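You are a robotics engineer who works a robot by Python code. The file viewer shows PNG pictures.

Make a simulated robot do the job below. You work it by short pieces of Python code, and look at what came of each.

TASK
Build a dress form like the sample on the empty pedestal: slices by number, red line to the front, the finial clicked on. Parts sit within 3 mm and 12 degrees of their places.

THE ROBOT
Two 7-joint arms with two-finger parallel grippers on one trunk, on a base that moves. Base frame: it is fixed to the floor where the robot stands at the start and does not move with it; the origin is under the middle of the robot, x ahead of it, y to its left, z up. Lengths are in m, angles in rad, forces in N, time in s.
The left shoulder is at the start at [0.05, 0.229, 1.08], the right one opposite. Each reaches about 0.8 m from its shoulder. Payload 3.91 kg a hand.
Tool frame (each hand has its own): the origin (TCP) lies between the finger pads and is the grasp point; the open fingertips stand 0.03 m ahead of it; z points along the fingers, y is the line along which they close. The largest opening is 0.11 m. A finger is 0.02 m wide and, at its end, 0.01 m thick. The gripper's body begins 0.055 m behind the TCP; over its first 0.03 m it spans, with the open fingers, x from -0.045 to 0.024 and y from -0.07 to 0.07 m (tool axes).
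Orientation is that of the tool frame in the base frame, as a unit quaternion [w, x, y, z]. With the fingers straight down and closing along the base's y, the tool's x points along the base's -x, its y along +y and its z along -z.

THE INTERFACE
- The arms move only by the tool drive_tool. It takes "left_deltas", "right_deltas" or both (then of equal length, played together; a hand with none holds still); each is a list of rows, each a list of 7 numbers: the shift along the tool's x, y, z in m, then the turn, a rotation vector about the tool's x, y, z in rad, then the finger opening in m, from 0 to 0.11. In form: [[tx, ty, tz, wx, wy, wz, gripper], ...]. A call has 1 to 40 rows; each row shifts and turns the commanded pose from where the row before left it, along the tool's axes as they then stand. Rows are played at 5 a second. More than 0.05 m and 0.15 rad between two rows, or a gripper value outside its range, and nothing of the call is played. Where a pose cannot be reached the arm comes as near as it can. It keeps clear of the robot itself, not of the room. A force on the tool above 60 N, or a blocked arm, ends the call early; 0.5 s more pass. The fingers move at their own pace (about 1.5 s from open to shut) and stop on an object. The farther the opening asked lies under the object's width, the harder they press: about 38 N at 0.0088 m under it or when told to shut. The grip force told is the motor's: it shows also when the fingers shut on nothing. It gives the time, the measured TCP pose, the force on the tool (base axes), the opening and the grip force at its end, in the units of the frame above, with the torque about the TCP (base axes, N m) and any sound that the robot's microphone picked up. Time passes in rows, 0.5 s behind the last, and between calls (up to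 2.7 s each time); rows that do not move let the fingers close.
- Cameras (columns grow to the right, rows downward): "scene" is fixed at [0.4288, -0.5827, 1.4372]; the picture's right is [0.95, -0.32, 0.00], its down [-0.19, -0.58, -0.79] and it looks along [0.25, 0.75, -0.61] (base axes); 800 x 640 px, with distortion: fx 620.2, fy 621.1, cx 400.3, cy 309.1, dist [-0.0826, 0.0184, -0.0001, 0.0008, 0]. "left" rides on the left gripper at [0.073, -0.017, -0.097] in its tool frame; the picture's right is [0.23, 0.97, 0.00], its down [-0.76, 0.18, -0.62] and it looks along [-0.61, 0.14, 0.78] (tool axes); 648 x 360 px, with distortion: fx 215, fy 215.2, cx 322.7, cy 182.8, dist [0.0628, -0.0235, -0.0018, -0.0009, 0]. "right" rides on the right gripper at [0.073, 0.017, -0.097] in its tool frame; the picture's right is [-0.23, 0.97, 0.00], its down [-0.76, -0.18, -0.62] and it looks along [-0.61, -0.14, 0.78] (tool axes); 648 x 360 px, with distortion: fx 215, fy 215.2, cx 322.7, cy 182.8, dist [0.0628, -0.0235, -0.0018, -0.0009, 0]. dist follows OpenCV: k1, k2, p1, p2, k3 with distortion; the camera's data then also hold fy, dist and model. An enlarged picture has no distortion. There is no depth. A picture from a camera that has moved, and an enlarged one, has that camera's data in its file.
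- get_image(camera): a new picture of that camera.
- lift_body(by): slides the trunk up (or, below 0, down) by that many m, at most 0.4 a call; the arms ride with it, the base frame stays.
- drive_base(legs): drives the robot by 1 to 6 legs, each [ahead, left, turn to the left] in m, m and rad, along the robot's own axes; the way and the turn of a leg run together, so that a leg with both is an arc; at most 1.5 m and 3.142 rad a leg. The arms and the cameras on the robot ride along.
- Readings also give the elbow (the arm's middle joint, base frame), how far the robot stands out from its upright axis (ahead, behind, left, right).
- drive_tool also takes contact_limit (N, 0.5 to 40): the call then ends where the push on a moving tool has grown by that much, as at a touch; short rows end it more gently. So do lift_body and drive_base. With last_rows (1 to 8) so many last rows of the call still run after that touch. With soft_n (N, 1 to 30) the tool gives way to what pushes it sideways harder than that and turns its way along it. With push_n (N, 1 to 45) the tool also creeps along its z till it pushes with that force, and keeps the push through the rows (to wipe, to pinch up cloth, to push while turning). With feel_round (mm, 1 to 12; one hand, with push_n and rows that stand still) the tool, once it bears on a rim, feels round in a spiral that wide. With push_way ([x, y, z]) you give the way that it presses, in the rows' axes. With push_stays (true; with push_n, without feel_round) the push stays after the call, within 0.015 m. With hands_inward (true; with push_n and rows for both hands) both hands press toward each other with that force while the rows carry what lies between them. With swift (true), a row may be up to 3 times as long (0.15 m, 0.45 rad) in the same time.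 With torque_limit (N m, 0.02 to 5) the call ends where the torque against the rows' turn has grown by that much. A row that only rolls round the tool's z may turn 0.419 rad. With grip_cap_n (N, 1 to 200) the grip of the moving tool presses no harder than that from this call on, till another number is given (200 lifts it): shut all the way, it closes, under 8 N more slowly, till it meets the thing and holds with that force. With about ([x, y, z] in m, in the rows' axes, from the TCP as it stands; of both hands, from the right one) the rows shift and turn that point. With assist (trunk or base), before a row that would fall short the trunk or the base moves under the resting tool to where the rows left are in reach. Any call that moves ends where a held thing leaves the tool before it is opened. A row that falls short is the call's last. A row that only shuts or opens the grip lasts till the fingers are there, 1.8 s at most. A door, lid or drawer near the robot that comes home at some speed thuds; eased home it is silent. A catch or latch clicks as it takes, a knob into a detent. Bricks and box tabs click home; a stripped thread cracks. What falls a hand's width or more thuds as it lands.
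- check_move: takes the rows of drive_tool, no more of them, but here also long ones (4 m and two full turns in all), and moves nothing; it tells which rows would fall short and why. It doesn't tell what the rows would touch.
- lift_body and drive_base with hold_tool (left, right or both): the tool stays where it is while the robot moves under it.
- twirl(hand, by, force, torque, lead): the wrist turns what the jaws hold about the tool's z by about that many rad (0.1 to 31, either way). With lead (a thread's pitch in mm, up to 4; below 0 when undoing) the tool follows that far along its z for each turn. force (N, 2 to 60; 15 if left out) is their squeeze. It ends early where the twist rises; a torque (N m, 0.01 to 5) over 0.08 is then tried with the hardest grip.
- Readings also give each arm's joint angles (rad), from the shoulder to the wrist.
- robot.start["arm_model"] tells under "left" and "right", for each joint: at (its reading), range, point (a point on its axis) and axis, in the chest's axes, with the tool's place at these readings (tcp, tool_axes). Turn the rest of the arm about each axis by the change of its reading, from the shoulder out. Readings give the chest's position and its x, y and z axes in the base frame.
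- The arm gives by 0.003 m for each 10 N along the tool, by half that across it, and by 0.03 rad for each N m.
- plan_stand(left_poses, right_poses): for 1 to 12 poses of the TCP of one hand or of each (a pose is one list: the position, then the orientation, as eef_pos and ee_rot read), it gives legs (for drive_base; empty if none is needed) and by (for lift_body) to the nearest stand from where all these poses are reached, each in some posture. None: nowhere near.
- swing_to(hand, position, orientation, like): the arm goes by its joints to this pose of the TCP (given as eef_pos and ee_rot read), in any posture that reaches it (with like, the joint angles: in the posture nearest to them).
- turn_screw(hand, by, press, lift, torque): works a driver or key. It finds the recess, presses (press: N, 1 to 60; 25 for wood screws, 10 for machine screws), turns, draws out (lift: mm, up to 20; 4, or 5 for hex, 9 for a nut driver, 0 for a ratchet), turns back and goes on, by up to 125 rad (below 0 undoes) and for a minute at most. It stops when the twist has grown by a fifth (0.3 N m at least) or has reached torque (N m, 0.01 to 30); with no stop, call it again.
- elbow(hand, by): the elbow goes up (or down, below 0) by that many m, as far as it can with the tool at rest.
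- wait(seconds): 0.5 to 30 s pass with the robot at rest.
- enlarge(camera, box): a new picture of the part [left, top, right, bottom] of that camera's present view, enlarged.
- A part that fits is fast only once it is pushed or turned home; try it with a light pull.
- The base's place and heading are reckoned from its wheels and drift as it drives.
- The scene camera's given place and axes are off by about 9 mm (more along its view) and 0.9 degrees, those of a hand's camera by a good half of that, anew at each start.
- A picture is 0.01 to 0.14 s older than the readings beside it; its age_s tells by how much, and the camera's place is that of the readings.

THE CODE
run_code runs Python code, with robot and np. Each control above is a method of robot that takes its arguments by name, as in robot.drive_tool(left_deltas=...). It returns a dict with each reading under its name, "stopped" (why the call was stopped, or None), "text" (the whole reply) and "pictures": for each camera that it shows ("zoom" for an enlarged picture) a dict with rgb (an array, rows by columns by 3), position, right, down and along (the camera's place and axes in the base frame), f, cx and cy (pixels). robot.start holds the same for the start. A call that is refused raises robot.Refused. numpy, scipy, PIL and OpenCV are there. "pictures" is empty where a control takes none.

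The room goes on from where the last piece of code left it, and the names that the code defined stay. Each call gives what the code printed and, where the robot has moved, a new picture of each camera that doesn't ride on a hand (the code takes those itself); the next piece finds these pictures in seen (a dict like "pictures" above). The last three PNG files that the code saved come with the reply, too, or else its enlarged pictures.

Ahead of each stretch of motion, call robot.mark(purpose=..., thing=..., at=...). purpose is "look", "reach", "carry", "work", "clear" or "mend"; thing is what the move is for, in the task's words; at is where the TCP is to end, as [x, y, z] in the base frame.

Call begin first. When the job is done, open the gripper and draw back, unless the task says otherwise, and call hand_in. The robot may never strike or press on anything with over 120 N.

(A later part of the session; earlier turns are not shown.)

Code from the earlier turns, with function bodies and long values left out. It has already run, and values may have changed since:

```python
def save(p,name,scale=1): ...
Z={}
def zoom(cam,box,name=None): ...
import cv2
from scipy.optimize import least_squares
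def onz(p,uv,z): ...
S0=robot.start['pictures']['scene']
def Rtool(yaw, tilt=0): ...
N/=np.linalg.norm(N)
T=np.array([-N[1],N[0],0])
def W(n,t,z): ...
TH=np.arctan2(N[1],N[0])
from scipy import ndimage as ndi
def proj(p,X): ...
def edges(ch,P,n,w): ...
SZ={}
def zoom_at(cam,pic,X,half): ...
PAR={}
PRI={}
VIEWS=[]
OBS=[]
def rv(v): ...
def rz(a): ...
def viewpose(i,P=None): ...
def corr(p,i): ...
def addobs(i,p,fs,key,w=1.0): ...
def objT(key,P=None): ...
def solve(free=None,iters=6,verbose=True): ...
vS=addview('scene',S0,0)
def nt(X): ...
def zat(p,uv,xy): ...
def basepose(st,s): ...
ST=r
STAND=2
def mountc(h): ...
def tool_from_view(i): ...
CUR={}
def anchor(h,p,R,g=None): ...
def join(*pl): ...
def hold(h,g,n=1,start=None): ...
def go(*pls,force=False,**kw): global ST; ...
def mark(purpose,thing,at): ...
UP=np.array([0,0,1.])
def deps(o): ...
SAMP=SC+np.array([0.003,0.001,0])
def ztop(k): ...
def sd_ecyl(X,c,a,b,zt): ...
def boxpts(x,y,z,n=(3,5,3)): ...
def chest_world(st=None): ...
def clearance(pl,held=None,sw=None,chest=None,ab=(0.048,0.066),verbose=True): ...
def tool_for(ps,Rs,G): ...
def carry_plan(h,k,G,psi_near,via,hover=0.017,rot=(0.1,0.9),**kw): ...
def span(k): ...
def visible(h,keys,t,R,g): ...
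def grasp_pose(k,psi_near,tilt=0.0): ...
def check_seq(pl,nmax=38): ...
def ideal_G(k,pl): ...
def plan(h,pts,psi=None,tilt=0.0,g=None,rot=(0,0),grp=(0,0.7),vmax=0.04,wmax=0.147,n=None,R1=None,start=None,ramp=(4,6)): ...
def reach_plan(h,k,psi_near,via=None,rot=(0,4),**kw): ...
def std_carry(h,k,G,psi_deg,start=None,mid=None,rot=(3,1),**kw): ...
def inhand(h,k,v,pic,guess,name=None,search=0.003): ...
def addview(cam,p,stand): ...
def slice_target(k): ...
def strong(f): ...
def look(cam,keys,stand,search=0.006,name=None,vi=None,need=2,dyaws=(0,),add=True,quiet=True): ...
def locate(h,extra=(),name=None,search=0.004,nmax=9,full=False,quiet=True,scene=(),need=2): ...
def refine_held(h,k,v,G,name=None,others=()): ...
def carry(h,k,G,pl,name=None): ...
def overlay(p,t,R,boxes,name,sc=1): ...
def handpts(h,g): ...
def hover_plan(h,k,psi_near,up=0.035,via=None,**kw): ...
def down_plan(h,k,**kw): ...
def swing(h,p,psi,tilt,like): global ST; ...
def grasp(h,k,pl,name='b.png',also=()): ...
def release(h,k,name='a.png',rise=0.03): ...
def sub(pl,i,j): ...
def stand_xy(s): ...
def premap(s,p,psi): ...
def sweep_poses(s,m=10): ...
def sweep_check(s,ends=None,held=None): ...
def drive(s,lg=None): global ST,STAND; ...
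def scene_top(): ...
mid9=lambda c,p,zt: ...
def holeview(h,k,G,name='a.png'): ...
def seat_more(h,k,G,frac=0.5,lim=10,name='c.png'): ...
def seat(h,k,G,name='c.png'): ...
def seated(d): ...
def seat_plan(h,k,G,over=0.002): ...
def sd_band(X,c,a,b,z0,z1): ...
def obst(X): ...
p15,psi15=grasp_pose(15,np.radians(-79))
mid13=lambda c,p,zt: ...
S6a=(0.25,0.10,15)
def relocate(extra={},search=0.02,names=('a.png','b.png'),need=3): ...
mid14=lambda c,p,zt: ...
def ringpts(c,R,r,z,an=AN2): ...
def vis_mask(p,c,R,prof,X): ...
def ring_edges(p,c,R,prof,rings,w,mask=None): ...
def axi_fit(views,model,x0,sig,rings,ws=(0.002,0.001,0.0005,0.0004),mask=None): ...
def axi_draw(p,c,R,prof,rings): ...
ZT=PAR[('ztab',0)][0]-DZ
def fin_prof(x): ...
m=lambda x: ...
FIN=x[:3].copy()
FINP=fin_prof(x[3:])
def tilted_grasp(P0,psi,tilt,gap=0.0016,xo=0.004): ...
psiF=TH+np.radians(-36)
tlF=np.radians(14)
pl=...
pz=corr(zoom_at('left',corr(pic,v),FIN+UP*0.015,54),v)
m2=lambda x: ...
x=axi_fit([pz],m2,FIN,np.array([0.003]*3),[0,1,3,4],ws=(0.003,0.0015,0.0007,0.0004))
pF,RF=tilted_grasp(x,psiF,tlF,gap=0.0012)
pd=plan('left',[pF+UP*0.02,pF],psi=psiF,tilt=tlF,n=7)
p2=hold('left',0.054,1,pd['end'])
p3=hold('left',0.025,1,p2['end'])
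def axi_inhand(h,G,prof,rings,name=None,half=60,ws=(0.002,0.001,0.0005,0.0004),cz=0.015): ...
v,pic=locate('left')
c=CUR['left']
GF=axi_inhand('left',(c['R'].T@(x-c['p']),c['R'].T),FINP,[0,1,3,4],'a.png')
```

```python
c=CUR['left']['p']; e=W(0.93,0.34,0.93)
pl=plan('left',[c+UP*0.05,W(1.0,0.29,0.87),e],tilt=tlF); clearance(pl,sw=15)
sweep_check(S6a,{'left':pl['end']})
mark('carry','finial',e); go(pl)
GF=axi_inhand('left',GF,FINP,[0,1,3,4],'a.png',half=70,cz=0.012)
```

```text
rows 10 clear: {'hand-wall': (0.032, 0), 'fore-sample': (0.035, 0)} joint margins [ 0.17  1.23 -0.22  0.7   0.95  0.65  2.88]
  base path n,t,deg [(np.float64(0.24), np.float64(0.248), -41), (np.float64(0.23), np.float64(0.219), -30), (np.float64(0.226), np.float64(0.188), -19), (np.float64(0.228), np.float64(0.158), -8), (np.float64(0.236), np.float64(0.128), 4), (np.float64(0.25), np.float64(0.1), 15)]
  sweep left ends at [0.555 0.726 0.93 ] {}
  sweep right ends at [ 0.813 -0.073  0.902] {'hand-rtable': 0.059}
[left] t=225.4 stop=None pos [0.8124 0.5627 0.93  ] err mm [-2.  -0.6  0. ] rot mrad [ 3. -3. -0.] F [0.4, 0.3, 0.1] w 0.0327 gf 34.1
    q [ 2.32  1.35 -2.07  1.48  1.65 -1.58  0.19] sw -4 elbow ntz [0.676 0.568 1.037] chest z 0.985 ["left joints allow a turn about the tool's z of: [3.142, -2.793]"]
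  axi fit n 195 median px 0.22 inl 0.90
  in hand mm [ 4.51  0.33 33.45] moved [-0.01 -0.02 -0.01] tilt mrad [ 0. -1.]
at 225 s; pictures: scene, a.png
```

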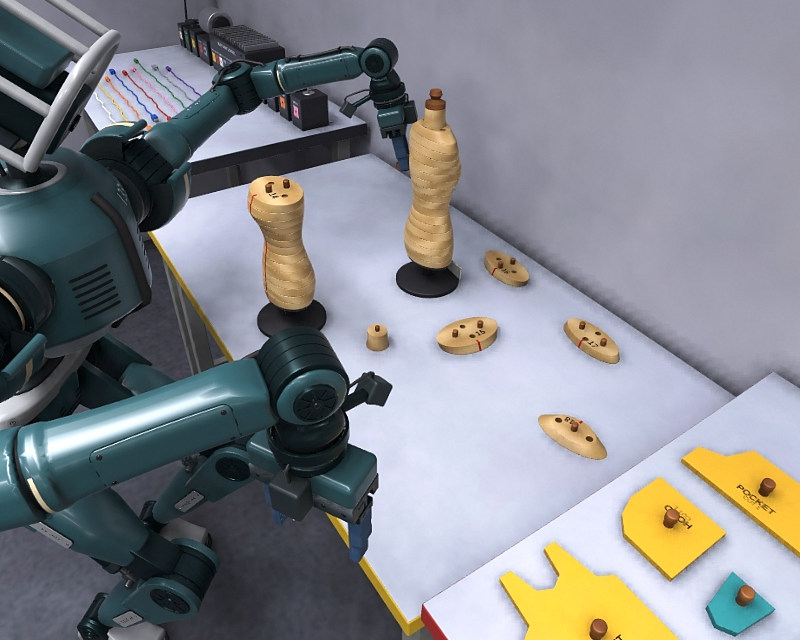

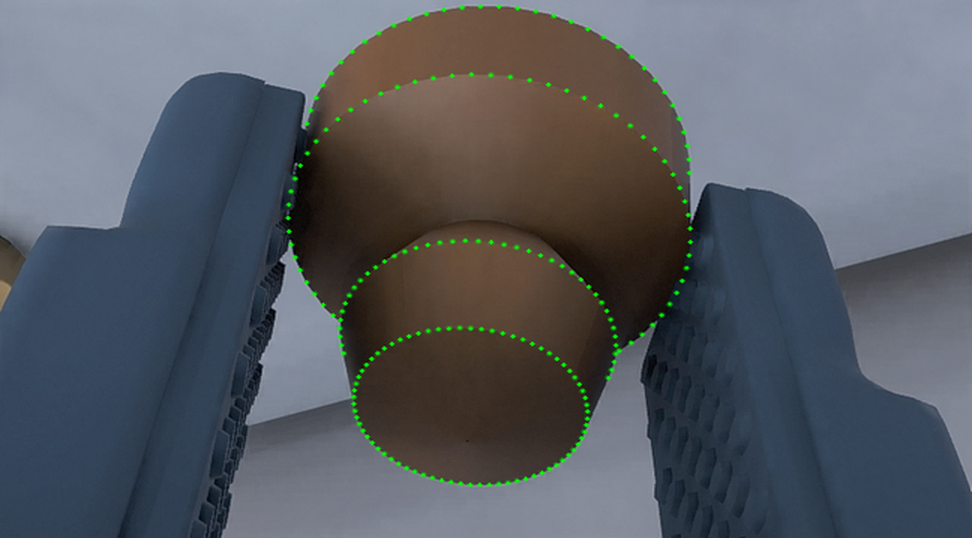

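```python
mark('reach','slice 15',p15); drive(S6a); scene_top(); relocate(search=0.03)
c=CUR['right']['p']
pl=reach_plan('right',15,-79,via=lambda p:[p+UP*0.06-T*0.01]); clearance(pl); G_=ideal_G(15,pl)
mid15=lambda c,p,zt:[c+UP*0.05,W(0.76,-0.06,0.92),W(0.67,-0.01,zt-0.015)]
pc_=std_carry('right',15,G_,-165,start=pl['end'],mid=mid15); clearance(sub(pc_,0,len(pc_['rows'])-4),G_,ab=(0.042,0.066),sw=15); print(check_seq(join(pl,pc_)))
```

```text
drive [ 0.045 -0.148  0.985] stop None []
  scene sees 3 of slice 14 [ 0.71  0.1  -0.08]
  right [(('t', 17), 0), (('t', 18), 0)]
  left []
  stand [-5.9 -7.2 -3.8] +- [12. 12. 25.]
  base n,t,deg 0.252 0.098 13.7
  rows 8 clear: {'hand-sample': (0.022, 5)} joint margins [0.99 1.16 0.75 0.99 1.36 0.34 2.33]
  rows 14 clear: {'hand-sample': (0.024, 0), 'held-stack': (0.028, 14)} joint margins [0.55 0.76 0.56 0.76 1.48 0.14 1.65]
every row is in reach
at 228 s; pictures: scene, a.png
```

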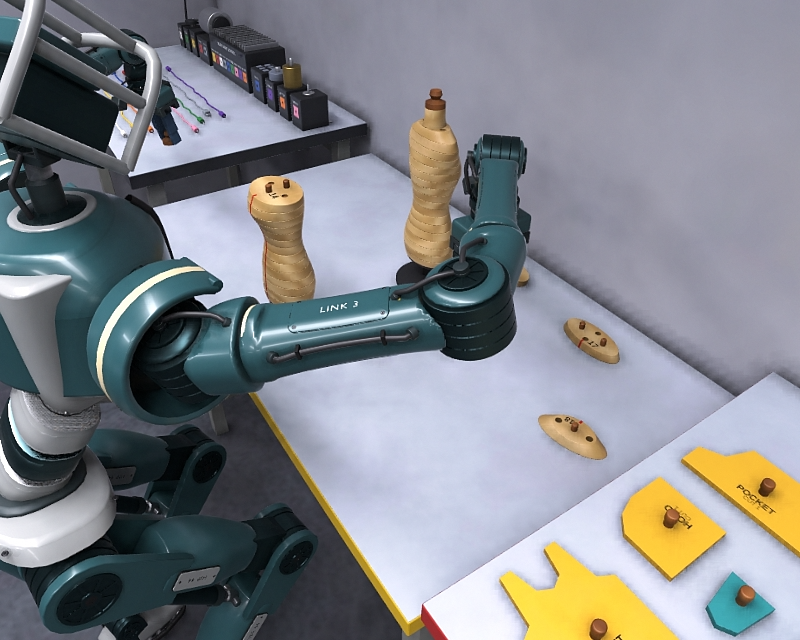

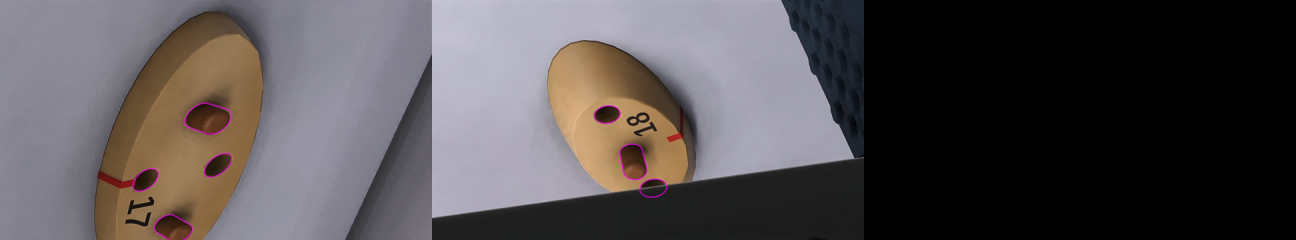

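```python
relocate(search=0.03,need=2)
v,pic=locate('right',[('t',15)],name='b.png',full=True); save(pic,'c.png',1.5)
b=basepose(ST,STAND); print('  base n,t,deg %.3f %.3f %.1f'%(b[:2]@N[:2],b[:2]@T[:2],np.degrees(b[2]-TH)),nt(CUR['right']['p']))
```

```text
right [(('t', 17), 0), (('t', 18), 2)]
  left []
  stand [-7.1  5.6 14.3] +- [3.8 3.5 9.7]
  base n,t,deg 0.255 0.105 14.7
  located by [(15, np.int64(4)), (17, np.int64(4)), (18, np.int64(2))] max res 0.4 vs cmd mm [-1.2 -0.2  0.3] mrad [-0. -0.  5.] sd [0.54 0.49 0.42]
  base n,t,deg 0.253 0.102 15.0 [[ 0.8148 -0.0726  0.9022]]
at 228 s; pictures: a.png, b.png, c.png
```

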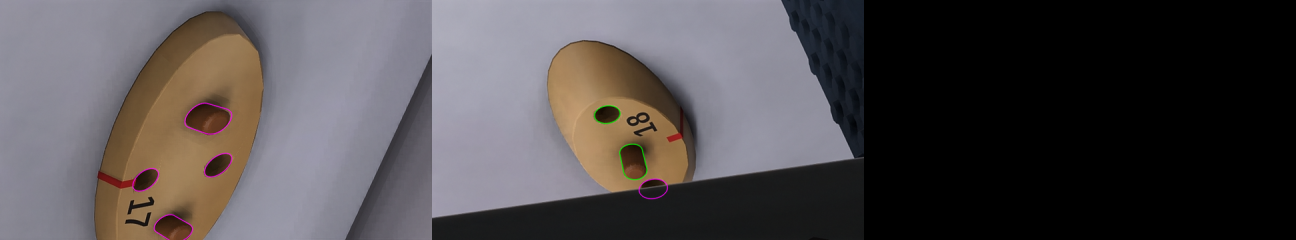

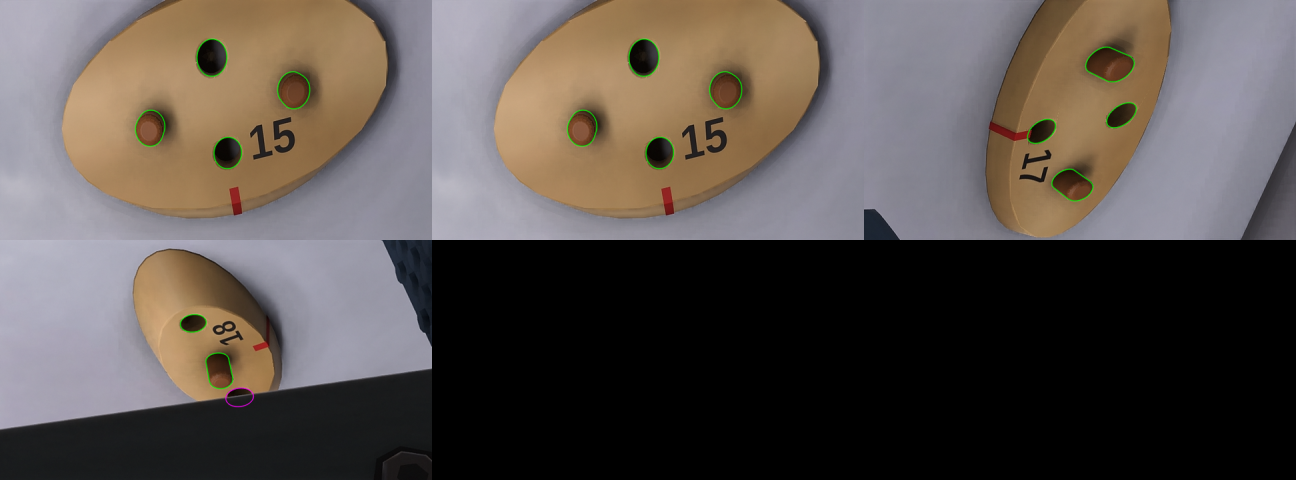

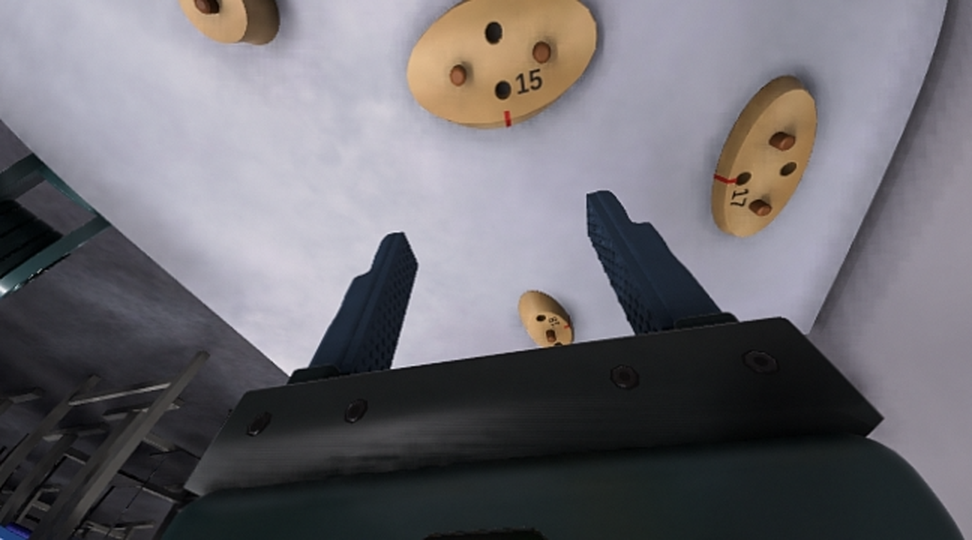

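```python
def neck_prof(x): return [(x[0],0),(x[1]+0.001,0.012),(x[1],x[2]),(x[3],x[2]),(x[3],x[2]+x[4]-0.0015),(x[3]-0.0015,x[2]+x[4]),(0,x[2]+x[4])]
pn=corr(Z['n'],vS); e=onz(pn,[(260,412),(492,410)],ZT); NC=e.mean(0); print(NC,zat(pn,[(273,272),(476,272),(374,232)],NC))
pr_=corr(zoom_at('right',corr(pic,v),NC+UP*0.02,54),v)
m=lambda x:(x[:3],np.eye(3),neck_prof(x[3:]))
x=axi_fit([pn,pr_],m,np.r_[NC,0.02,0.017,0.031,0.004,0.0085],np.array([0.003,0.003,0.0002]+[0.002]*5),[0,2,3]); print(x,nt(x[:3]))
NECK=x[:3].copy(); NECKP=neck_prof(x[3:]); NH=x[5]
save(np.hstack([axi_draw(pn,*m(x),[0,2,3,4,5])[160:519,200:600],axi_draw(pr_,*m(x),[0,2,3,4,5])[:,100:550]]),'b.png',1.5)
cS=corr(S0,vS); ps_=corr(zoom_at('scene',cS,np.r_[SAMP[:2],1.1],66),vS); z=ztop(18)+NH
g=onz(ps_,proj(ps_,np.r_[SAMP[:2],z]),z)[0]
y=axi_fit([ps_],lambda x:(x,np.eye(3),FINP),g,np.array([0.01,0.01,0.0002]),[0,1,3,4],ws=(0.005,0.003,0.0015,0.0007)); print(y,nt(y),nt(SAMP))
save(axi_draw(ps_,y,np.eye(3),FINP,[0,1,3,4]),'a.png')
```

```text
[0.6577 0.2143 0.7405] [[0.6412 0.2186 0.7717]
 [0.674  0.2092 0.7712]
 [0.6576 0.2143 0.7798]]
  axi fit n 251 median px 0.16 inl 0.96
[0.6577 0.2149 0.7407 0.0199 0.0169 0.03   0.0039 0.0085] [[0.6906 0.0423 0.7407]]
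  axi fit n 197 median px 0.18 inl 0.94
[0.8063 0.3739 1.0844] [[0.8745 0.1587 1.0844]] [[0.8764 0.1592 0.747 ]]
at 228 s; pictures: b.png, a.png
```

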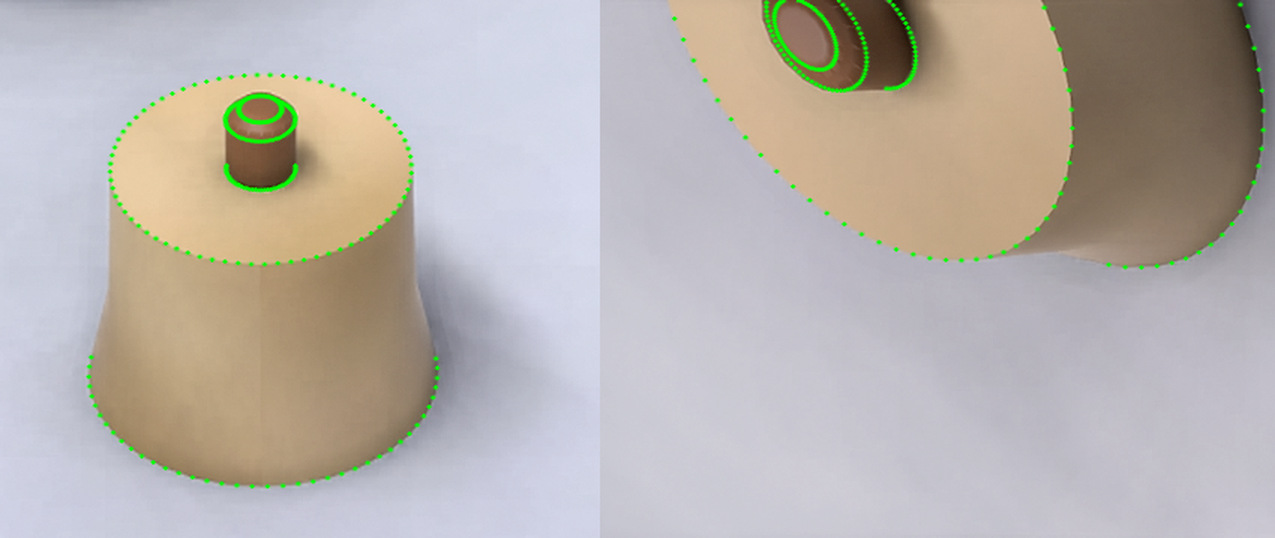

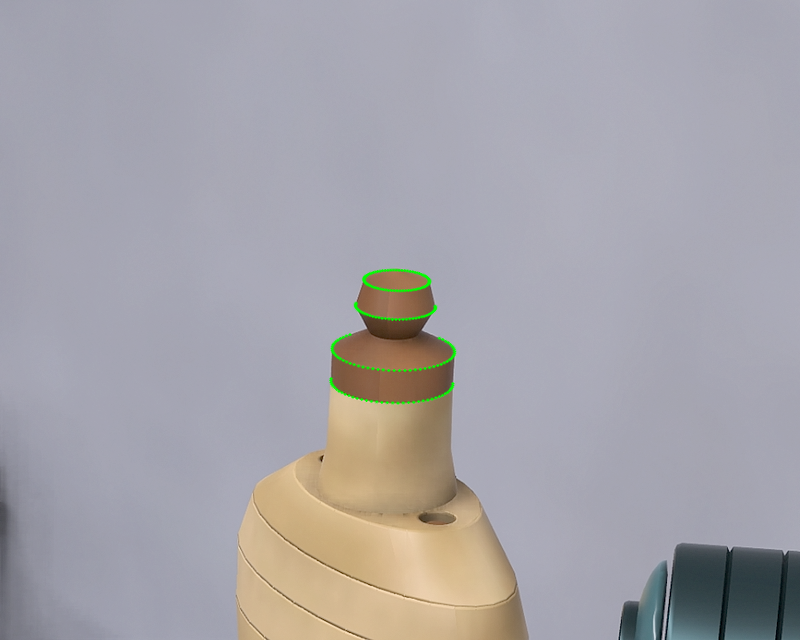

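```python
SAMP[:2]=y[:2]; c=CUR['right']['p']
pl=reach_plan('right',15,-79,via=lambda p:[p+UP*0.06-T*0.018]); clearance(pl)
GH=grasp('right',15,pl)
mid15=lambda c,p,zt:[c+UP*0.04-T*0.008,W(0.76,-0.07,0.9),W(0.67,-0.01,zt-0.015)]
pl=std_carry('right',15,GH,-165,mid=mid15); clearance(sub(pl,0,len(pl['rows'])-4),GH,ab=(0.042,0.066),sw=15)
GH=carry('right',15,GH,pl,'a.png')
```

```text
rows 8 clear: {'hand-sample': (0.023, 5)} joint margins [0.99 1.21 0.75 0.99 1.36 0.34 2.33]
[right] t=231.1 stop=None pos [0.8136 0.1878 0.7855] err mm [ 2.6  2.2 -1.2] rot mrad [-2.  4.  2.] F [-0.6, 0.1, 0.4] w 0.0606 gf 27.0
    q [ 1.73  0.78 -1.85  1.46 -1.44  1.43 -0.61] sw 11 elbow ntz [ 0.635 -0.244  1.017] chest z 0.985 ["right joints allow a turn about the tool's z of: [3.665, -2.269]"]
  located by [] max res -1.0 vs cmd mm [ 1.   1.5 -1.4] mrad [-2.  4.  2.] sd [0.7 0.7 0.7]
  in hand 4 feats, p mm [-0.46 -0.08 32.1 ] d rot mrad [ 2. -8.  0.] res 0.5
  rows 14 clear: {'hand-sample': (0.022, 0), 'held-stack': (0.028, 14)} joint margins [0.51 0.81 0.49 0.71 1.47 0.15 1.64]
[right] t=235.0 stop=None pos [0.53   0.3245 1.0593] err mm [-0.4 -1.3 -0.3] rot mrad [-2. -6.  3.] F [0.1, -0.4, -0.7] w 0.0606 gf 26.4
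    q [ 2.46  0.26 -1.78  1.6  -0.73  1.62  1.51] sw 36 elbow ntz [ 0.568 -0.118  1.218] chest z 0.985 ["right joints allow a turn about the tool's z of: [1.92, -4.712]"]
  located by [] max res -1.0 vs cmd mm [-0.7 -0.7  0.2] mrad [-3. -6.  1.] sd [0.7 0.7 0.7]
  in hand 4 feats, p mm [-0.32 -0.   31.95] d rot mrad [-2.  2. -1.] res 0.3
  held: scene feats 0 other 0 moved by mm [0.02 0.01 0.03] sd [0.72 0.7  0.75] max res 0.2
at 235 s; pictures: scene, b.png, a.png
```

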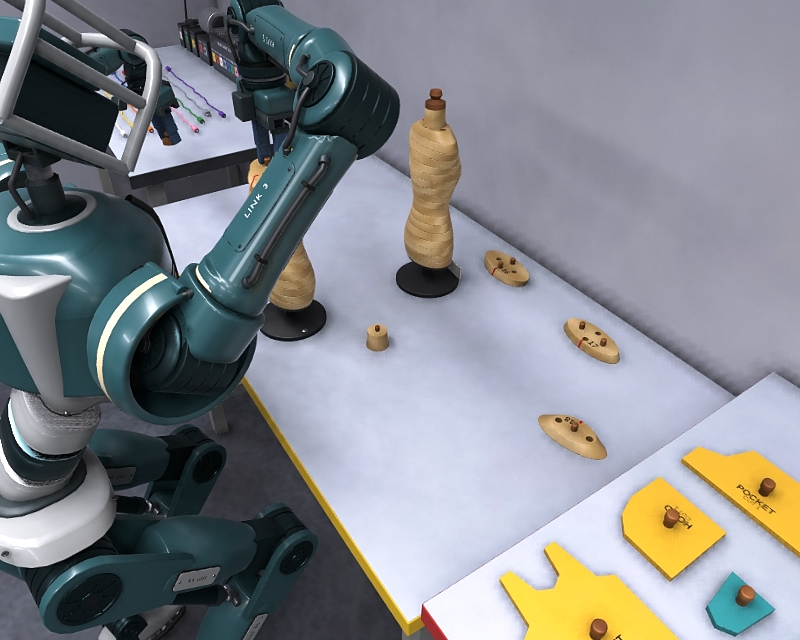

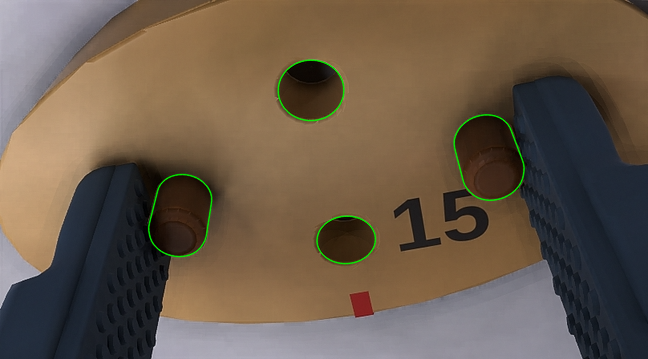

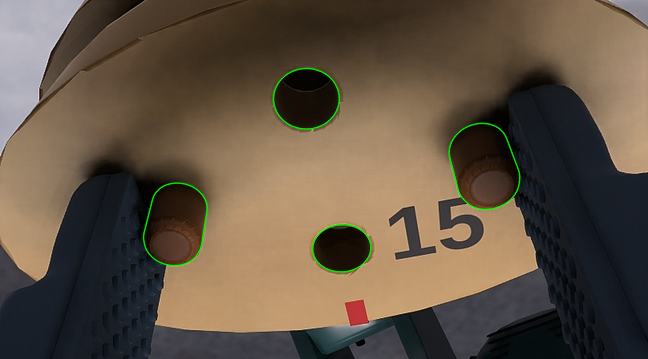

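```python
holeview('right',15,GH)
pic=robot.get_image(camera='right')['pictures']['right']; save(pic,'b.png',2)
p=zoom('scene',[215,130,345,234],'c.png')
```

```text
at 235 s; pictures: a.png, b.png, c.png
```

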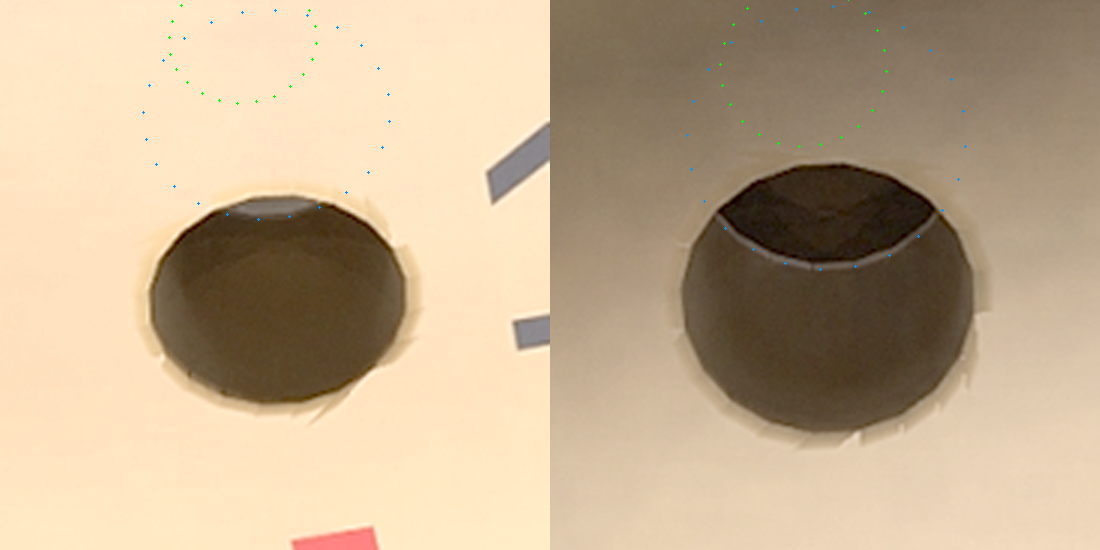

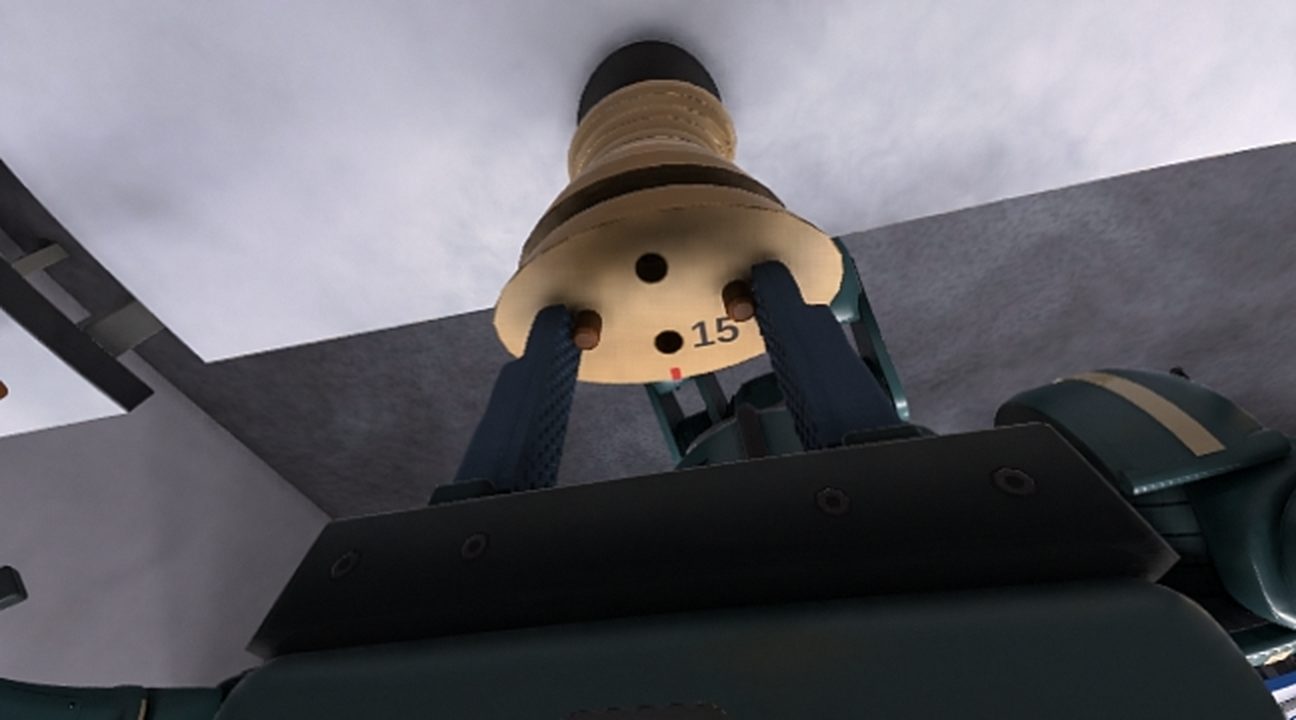

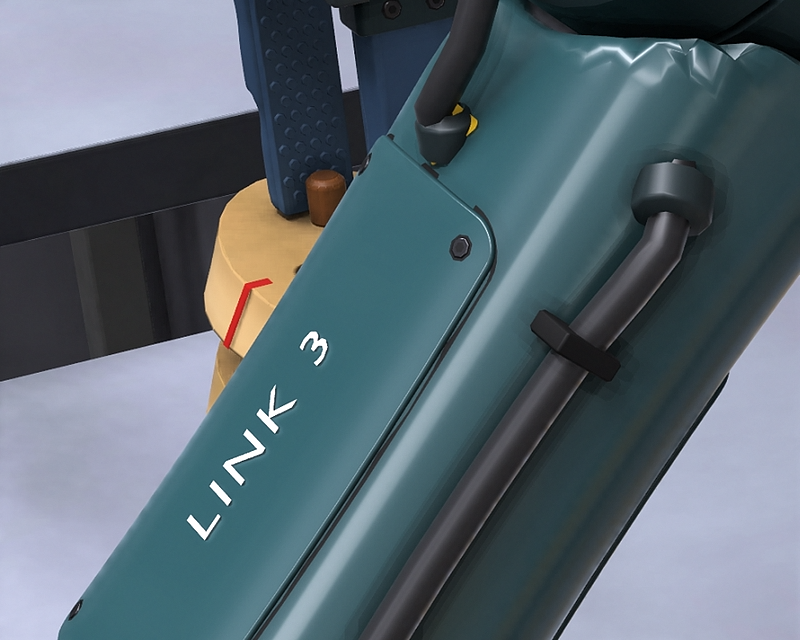

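```python
P0=PAR[('t',0)]; pz0=corr(SZ[0],vS)
def ped_prof(x): return [(x[0],0),(x[0],x[1]),(0.008,x[1]+0.001),(0.008,0.054),(0.04,0.055),(0.055,0.06),(0.06,0.2)]
m=lambda x:(np.r_[x[:2],ZT],np.eye(3),ped_prof(x[2:])[:6])
xp=axi_fit([pz0],m,np.r_[P0[:2],0.06,0.007],np.array([0.001,0.001,0.003,0.003]),[0,1],ws=(0.003,0.0015,0.0008,0.0005)); print(xp,P0)
im1=axi_draw(pz0,*m(xp),[0,1]); save(im1,'a.png')
def ped_shift(h,v,name='b.png'):
    pic=robot.get_image(camera=h)['pictures'][h]; pc=corr(pic,v); c0=np.r_[xp[:2],ZT]; d=pc['position']-c0; d[2]=0; d/=np.linalg.norm(d)
    p=corr(zoom_at(h,pc,c0+d*0.04,60),v); prof=[(xp[2],0),(xp[2],xp[3]),(0.0,xp[3]+0.0001)]
    an=np.arctan2(d[1],d[0])+np.linspace(-1.15,1.15,60); x=np.zeros(2)
    lum=ndi.gaussian_filter(p['rgb'].astype(float).mean(2),1.0); pxm=p['f']/((c0-p['position'])@p['along'])
    def sil(x):
        c=c0+np.r_[x,0]; A=proj(p,ringpts(c,np.eye(3),xp[2],0,an)); B=proj(p,ringpts(c,np.eye(3),xp[2],xp[3],an)); o=proj(p,c)[0]
        t=np.gradient(A,axis=0); n=np.c_[t[:,1],-t[:,0]]; n/=np.linalg.norm(n,axis=1,keepdims=True); n*=np.sign(np.sum(n*(A-o),1))[:,None]
        return np.where((np.sum((B-A)*n,1)>0)[:,None],B,A),n
    for w in [0.004,0.002,0.001]:
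        P,n=sil(x); e,gm,ok=edges(-lum,P,n,w*pxm); ok&=gm>3; E=P+n*e[:,None]
        s=least_squares(lambda y:np.sum((sil(y)[0]-E)*n,1)[ok],x,loss='cauchy',f_scale=0.7,x_scale=0.001); x=s.x
    print('  pedestal seen shifted by mm',np.round(x*1e3,2),'n',ok.sum(),'median px %.2f'%np.median(np.abs(s.fun)))
    im=np.ascontiguousarray(p['rgb'].copy())
    for u in sil(x)[0]: cv2.circle(im,tuple(np.round(u*16).astype(int)),14,(0,255,0),-1,cv2.LINE_AA,4)
    save(im,name,1.5); return x
v=max(i for i in range(len(VIEWS)) if VIEWS[i]['cam']=='right'); sh=ped_shift('right',v)
cS=corr(S0,vS); c=CUR['right']; key=[k for k in PAR if k[0]=='x'][-1]; _,_,g=look('scene',[key],STAND,search=0.003,need=1,add=False,quiet=False)
for p,fs in g.values(): print([np.round(f['shift']/f['pxm']*1e3,2) for f in fs])
```

```text
axi fit n 93 median px 0.50 inl 0.94
[0.53   0.3255 0.0615 0.008 ] [ 0.5299  0.3258  0.8006 -2.879 ]
  pedestal seen shifted by mm [1.23 1.89] n 53 median px 0.43
  scene ('x', 15, 99) -[g0.02 i0.53 s0.13] -[g0.09 i0.59 s0.01] -[g0.46 i0.52 s-0.00] -[g0.03 i0.70 s0.40] 
[array([-0.57,  0.15]), array([-0.99,  1.22]), array([-2.58, -2.51]), array([-0.8 , -0.07])]
at 235 s; pictures: a.png, b.png
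```

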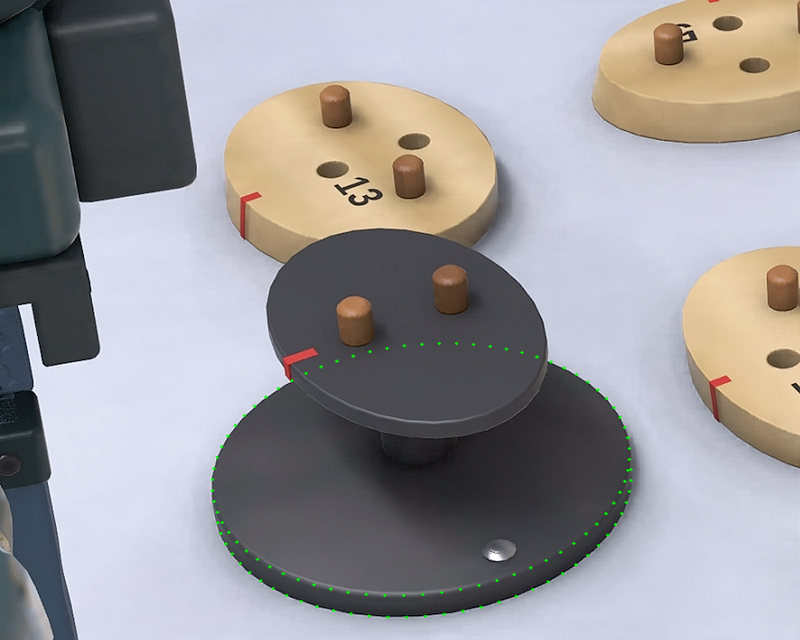

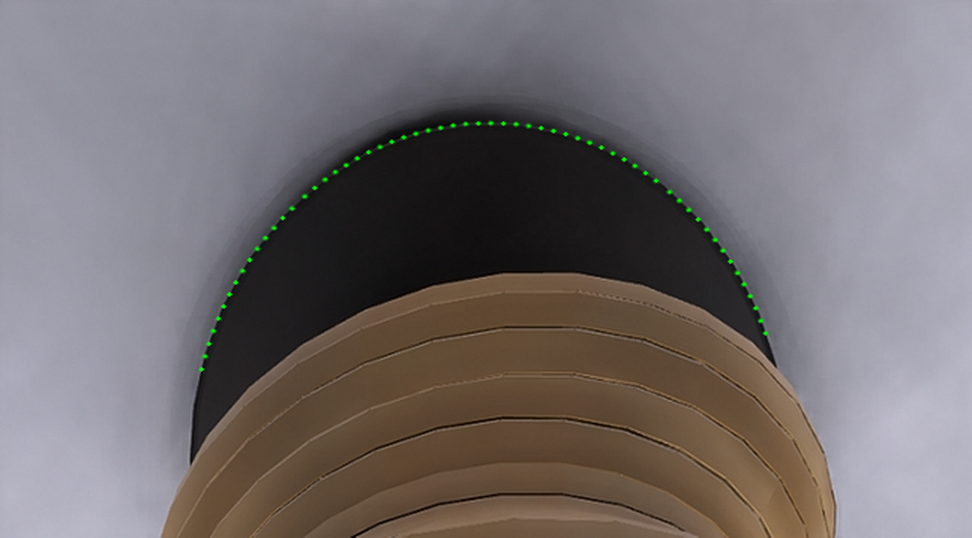

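```python
xp[:2]=P0[:2]; xp[2]=0.0617
def add_ped(h,v,name=None):
    sh=ped_shift(h,v,name or 'ped.png'); pos,R=viewpose(v); X=np.r_[xp[:2]+sh,ZT+0.004]; c=(X-pos)@R
    OBS.append(dict(v=v,key=('t',0),loc=np.array([[0,0,ZT+0.004-PAR[('t',0)][2]]]),n=(c[:2]/c[2])[None],sig=0.0008))
def finish_held(h,v,key):
    SD=solve(free=[('view',v),key,('stand',STAND)],verbose=False); t2,R2=tool_from_view(v); Ro,to=objT(key); print('  hand moved by',np.round((t2-CUR[h]['p'])*1e3,2),'sd',np.round(SD[key][:3]*1e3,2)); anchor(h,t2,R2)
    return R2.T@(to-t2),R2.T@Ro
add_ped('right',v)
for p,fs in g.values():
    for f in fs: f['good']=f['inl']>0.65 and f['score']>0.35
    addobs(vS,p,fs,key,w=0.7)
PRI[key][1][:3]=0.02
GH=finish_held('right',v,key)
GH,d=seat('right',15,GH)
```

```text
pedestal seen shifted by mm [1.01 1.56] n 53 median px 0.28
  hand moved by [-0.78 -1.12  0.52] sd [0.25 0.32 0.35]
  trim mm [  1.41   1.79 -17.94] mrad [ 4.1  8.9 -2.1] ease [-0.4 -0.1  0. ]
[right] t=237.9 stop=None pos [0.5299 0.3269 1.0405] err mm [-0.   1.2  0.1] rot mrad [-0. -1.  5.] F [1.1, 0.3, 2.6] w 0.0606 gf 26.9
    q [ 2.44  0.27 -1.79  1.64 -0.75  1.58  1.52] sw 36 elbow ntz [ 0.568 -0.116  1.212] chest z 0.985 ["right joints allow a turn about the tool's z of: [1.92, -4.712]"]
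  located by [] max res -1.0 vs cmd mm [0.4 1.7 1.5] mrad [-0. -2.  2.] sd [0.7 0.7 0.7]
  in hand 4 feats, p mm [-0.26  0.01 31.91] d rot mrad [-1.  1.  0.] res 0.4
  held: scene feats 0 other 0 moved by mm [-0.01  0.01 -0.01] sd [0.72 0.7  0.75] max res 0.4
  slice vs place mm [ 0.04  1.61 -0.56]
at 238 s; pictures: scene, ped.png, c.png
```

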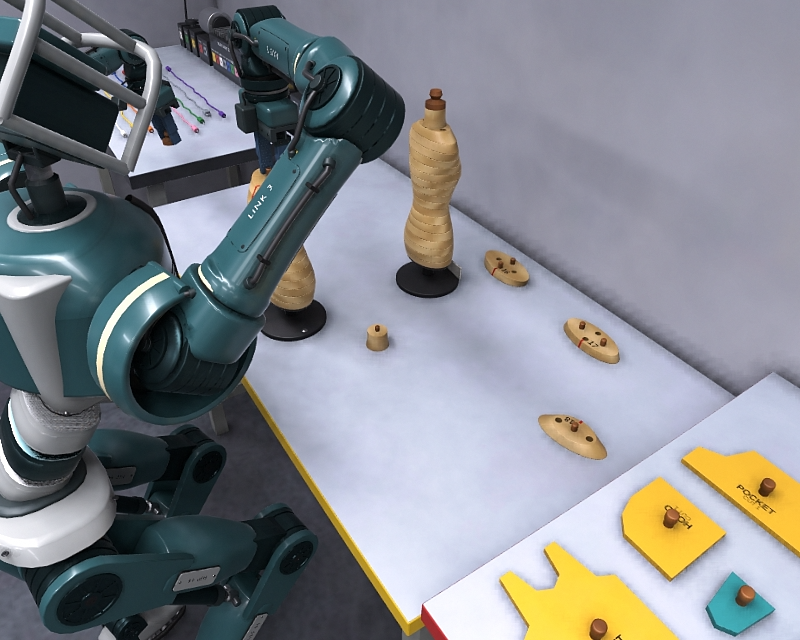

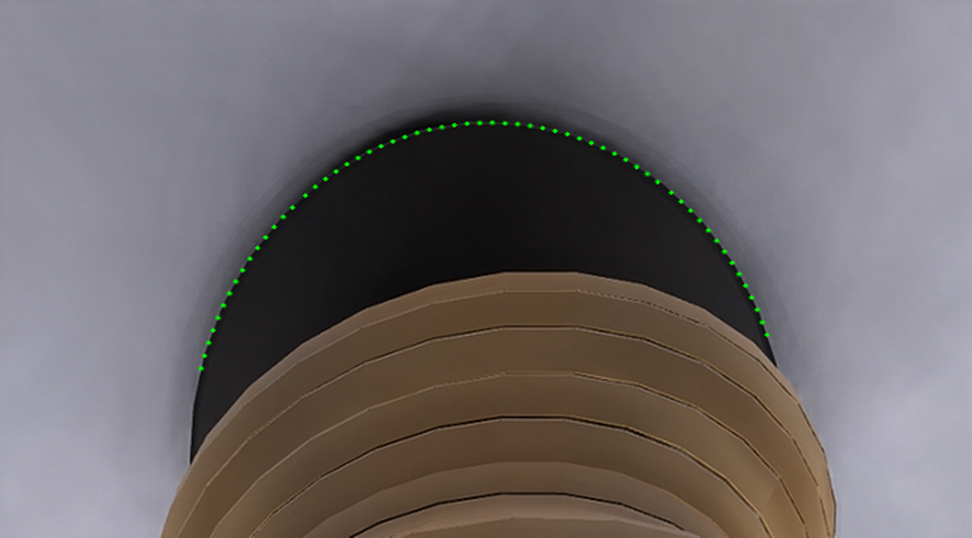

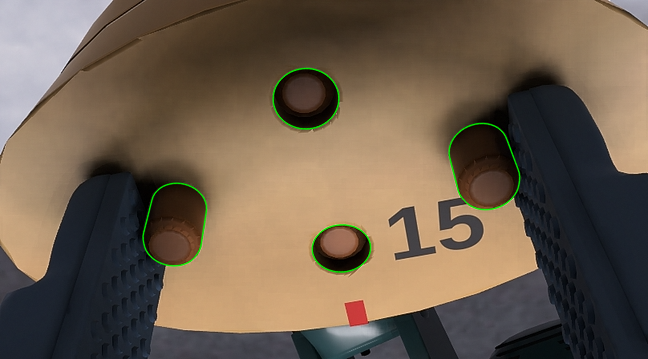

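```python
import inspect
v,pic=release('right',15,rise=0.04)
print(CUR['right']['p'], nt(CUR['right']['p']))
save(pic['rgb'],'b.png',2)
```

```text
[right] t=239.4 stop=None pos [0.5319 0.326  1.0791] err mm [ 1.6 -1.4 -2.8] rot mrad [-1.  7. -6.] F [-0.7, 0.1, 0.2] w 0.0762 gf 0.1
    q [ 2.47  0.26 -1.76  1.53 -0.71  1.68  1.49] sw 35 elbow ntz [ 0.563 -0.116  1.222] chest z 0.985 ["right joints allow a turn about the tool's z of: [1.92, -4.712]"]
  located by [('s', np.int64(4)), ('scene', 0)] max res 0.5 vs cmd mm [-0.1 -2.2 -2.1] mrad [ 1.  6. -5.] sd [0.66 0.57 0.52]
  slice 15 on stack: mm [ 0.42  0.04 -0.02] deg -0.1
[0.5302 0.3252 1.0798] [[0.595  0.1811 1.0798]]
at 239 s; pictures: scene, a.png, b.png
```

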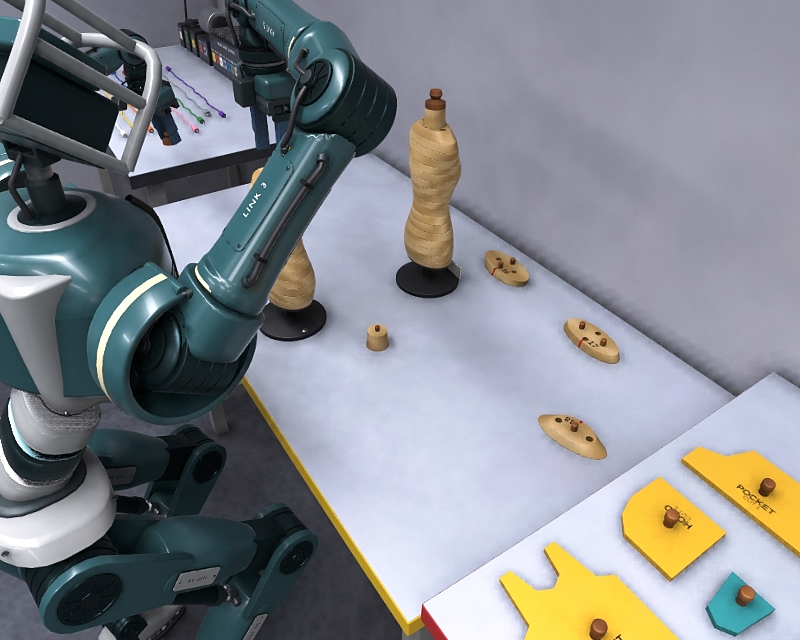

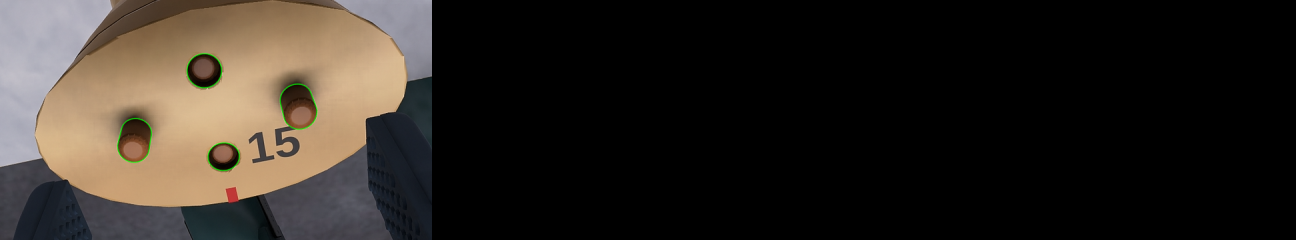

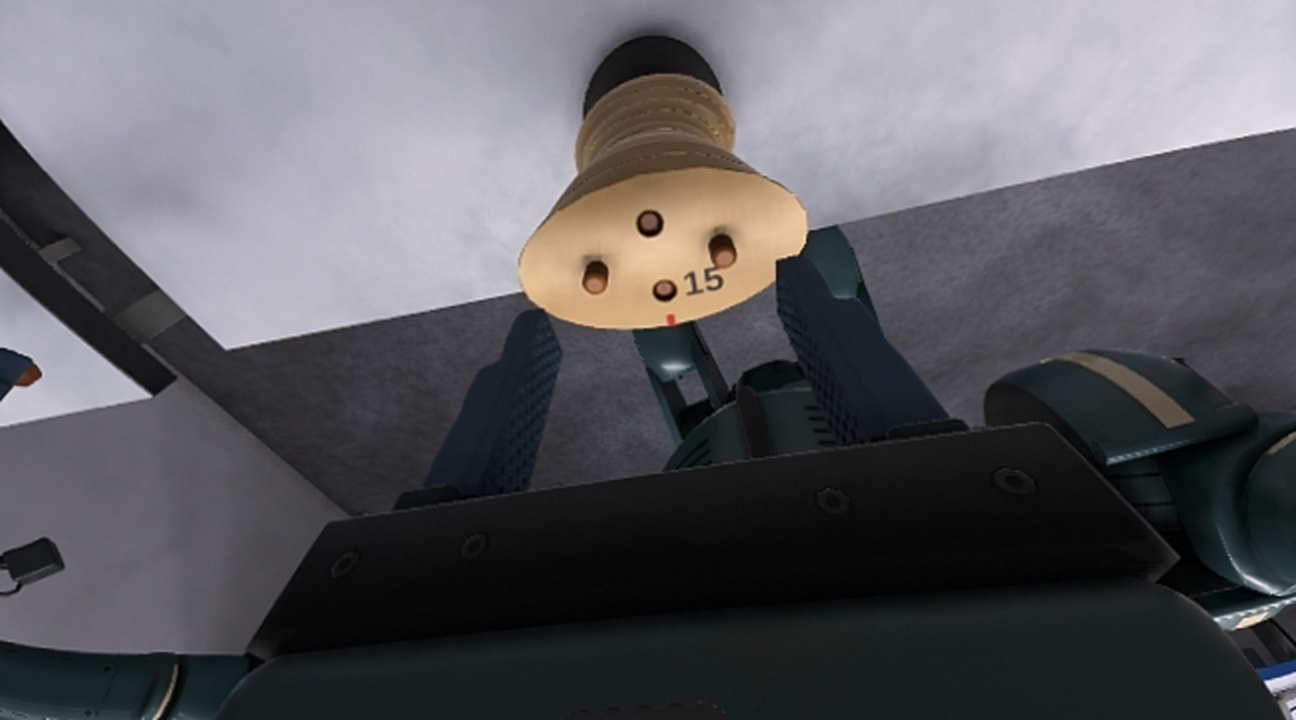

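```python
S2b=(0.245,0.04,52)
e=stand_xy(S2b); ch=(rz(e[2]),np.r_[e[:2],0.985])
a=PAR[('t',16)]; print(nt(a[:3]),np.degrees(a[3]))
_,psi16=grasp_pose(16,np.radians(-80)); print(np.degrees(psi16))
for tilt in [0,-8,-12,-16]:
    p,R=tilted_grasp(a[:3],psi16,np.radians(tilt),0.0015,0.003)
    pl=dict(h='right',rows=np.array([[0]*6+[0.058]]),P=[p],Rs=[R])
    for sw in [0,15,30,45,60]:
        print(tilt,sw,end=' '); clearance(pl,sw=sw,chest=ch)
sweep_check(S2b)
```

```text
[[1.0263 0.1005 0.7546]] -170.07670775860686
-80.07670775860686
0 0   rows 1 clear: {'hand-wall': (0.022, 0), 'fore-sample': (0.023, 0), 'fore-wall': (0.039, 0)} joint margins [1.42 1.34 1.01 0.59 1.29 0.45 2.11]
0 15   rows 1 clear: {'hand-wall': (0.022, 0), 'fore-sample': (0.022, 0), 'fore-wall': (0.039, 0)} joint margins [1.29 1.33 0.65 0.59 1.54 0.53 2.1 ]
0 30   rows 1 clear: {'hand-wall': (0.022, 0), 'fore-sample': (0.019, 0), 'fore-wall': (0.039, 0)} joint margins [1.18 1.29 0.32 0.59 1.79 0.61 2.07]
0 45   rows 1 clear: {'hand-wall': (0.022, 0), 'fore-sample': (0.013, 0), 'fore-wall': (0.039, 0)} joint margins [1.1  1.23 0.01 0.59 2.05 0.67 2.02]
0 60   rows 1 clear: {'hand-wall': (0.022, 0), 'fore-sample': (0.006, 0), 'fore-wall': (0.039, 0)} joint margins [ 1.05  1.16 -0.28  0.59  2.31  0.72  1.95]
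-8 0   rows 1 clear: {'hand-wall': (0.023, 0)} joint margins [1.43 1.44 1.01 0.7  1.39 0.54 2.11]
-8 15   rows 1 clear: {'hand-wall': (0.023, 0)} joint margins [1.25 1.42 0.62 0.7  1.64 0.63 2.09]
-8 30   rows 1 clear: {'hand-wall': (0.023, 0)} joint margins [1.11 1.37 0.25 0.7  1.9  0.72 2.05]
-8 45   rows 1 clear: {'hand-wall': (0.023, 0), 'fore-sample': (0.038, 0)} joint margins [ 1.01  1.3  -0.07  0.7   2.16  0.79  1.98]
-8 60   rows 1 clear: {'hand-wall': (0.023, 0), 'fore-sample': (0.029, 0)} joint margins [ 0.96  1.21 -0.35  0.7   2.44  0.84  1.89]
-12 0   rows 1 clear: {'hand-wall': (0.023, 0)} joint margins [1.44 1.48 1.02 0.75 1.45 0.59 2.1 ]
-12 15   rows 1 clear: {'hand-wall': (0.023, 0)} joint margins [1.23 1.47 0.6  0.75 1.69 0.68 2.08]
-12 30   rows 1 clear: {'hand-wall': (0.023, 0)} joint margins [1.07 1.41 0.22 0.75 1.95 0.77 2.02]
-12 45   rows 1 clear: {'hand-wall': (0.023, 0)} joint margins [ 0.97  1.33 -0.11  0.75  2.22  0.84  1.95]
-12 60   rows 1 clear: {'hand-wall': (0.023, 0)} joint margins [ 0.92  1.24 -0.39  0.75  2.5   0.89  1.85]
-16 0   rows 1 clear: {'hand-wall': (0.024, 0)} joint margins [1.45 1.44 1.03 0.79 1.5  0.63 2.09]
-16 15   rows 1 clear: {'hand-wall': (0.024, 0)} joint margins [1.22 1.46 0.58 0.79 1.75 0.73 2.05]
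-16 30   rows 1 clear: {'hand-wall': (0.024, 0)} joint margins [1.04 1.45 0.19 0.79 2.01 0.82 1.99]
-16 45   rows 1 clear: {'hand-wall': (0.024, 0)} joint margins [ 0.93  1.37 -0.15  0.79  2.29  0.89  1.9 ]
-16 60   rows 1 clear: {'hand-wall': (0.024, 0)} joint margins [ 0.88  1.27 -0.43  0.79  2.57  0.94  1.8 ]
  base path n,t,deg [(np.float64(0.252), np.float64(0.101), 15), (np.float64(0.248), np.float64(0.09), 22), (np.float64(0.245), np.float64(0.077), 30), (np.float64(0.243), np.float64(0.065), 37), (np.float64(0.243), np.float64(0.052), 45), (np.float64(0.245), np.float64(0.04), 52)]
  sweep left ends at [0.119 0.723 0.931] {}
  sweep right ends at [0.471 0.31  1.08 ] {'hand-stack': 0.027}
at 239 s; pictures: none, as the robot has not moved
```

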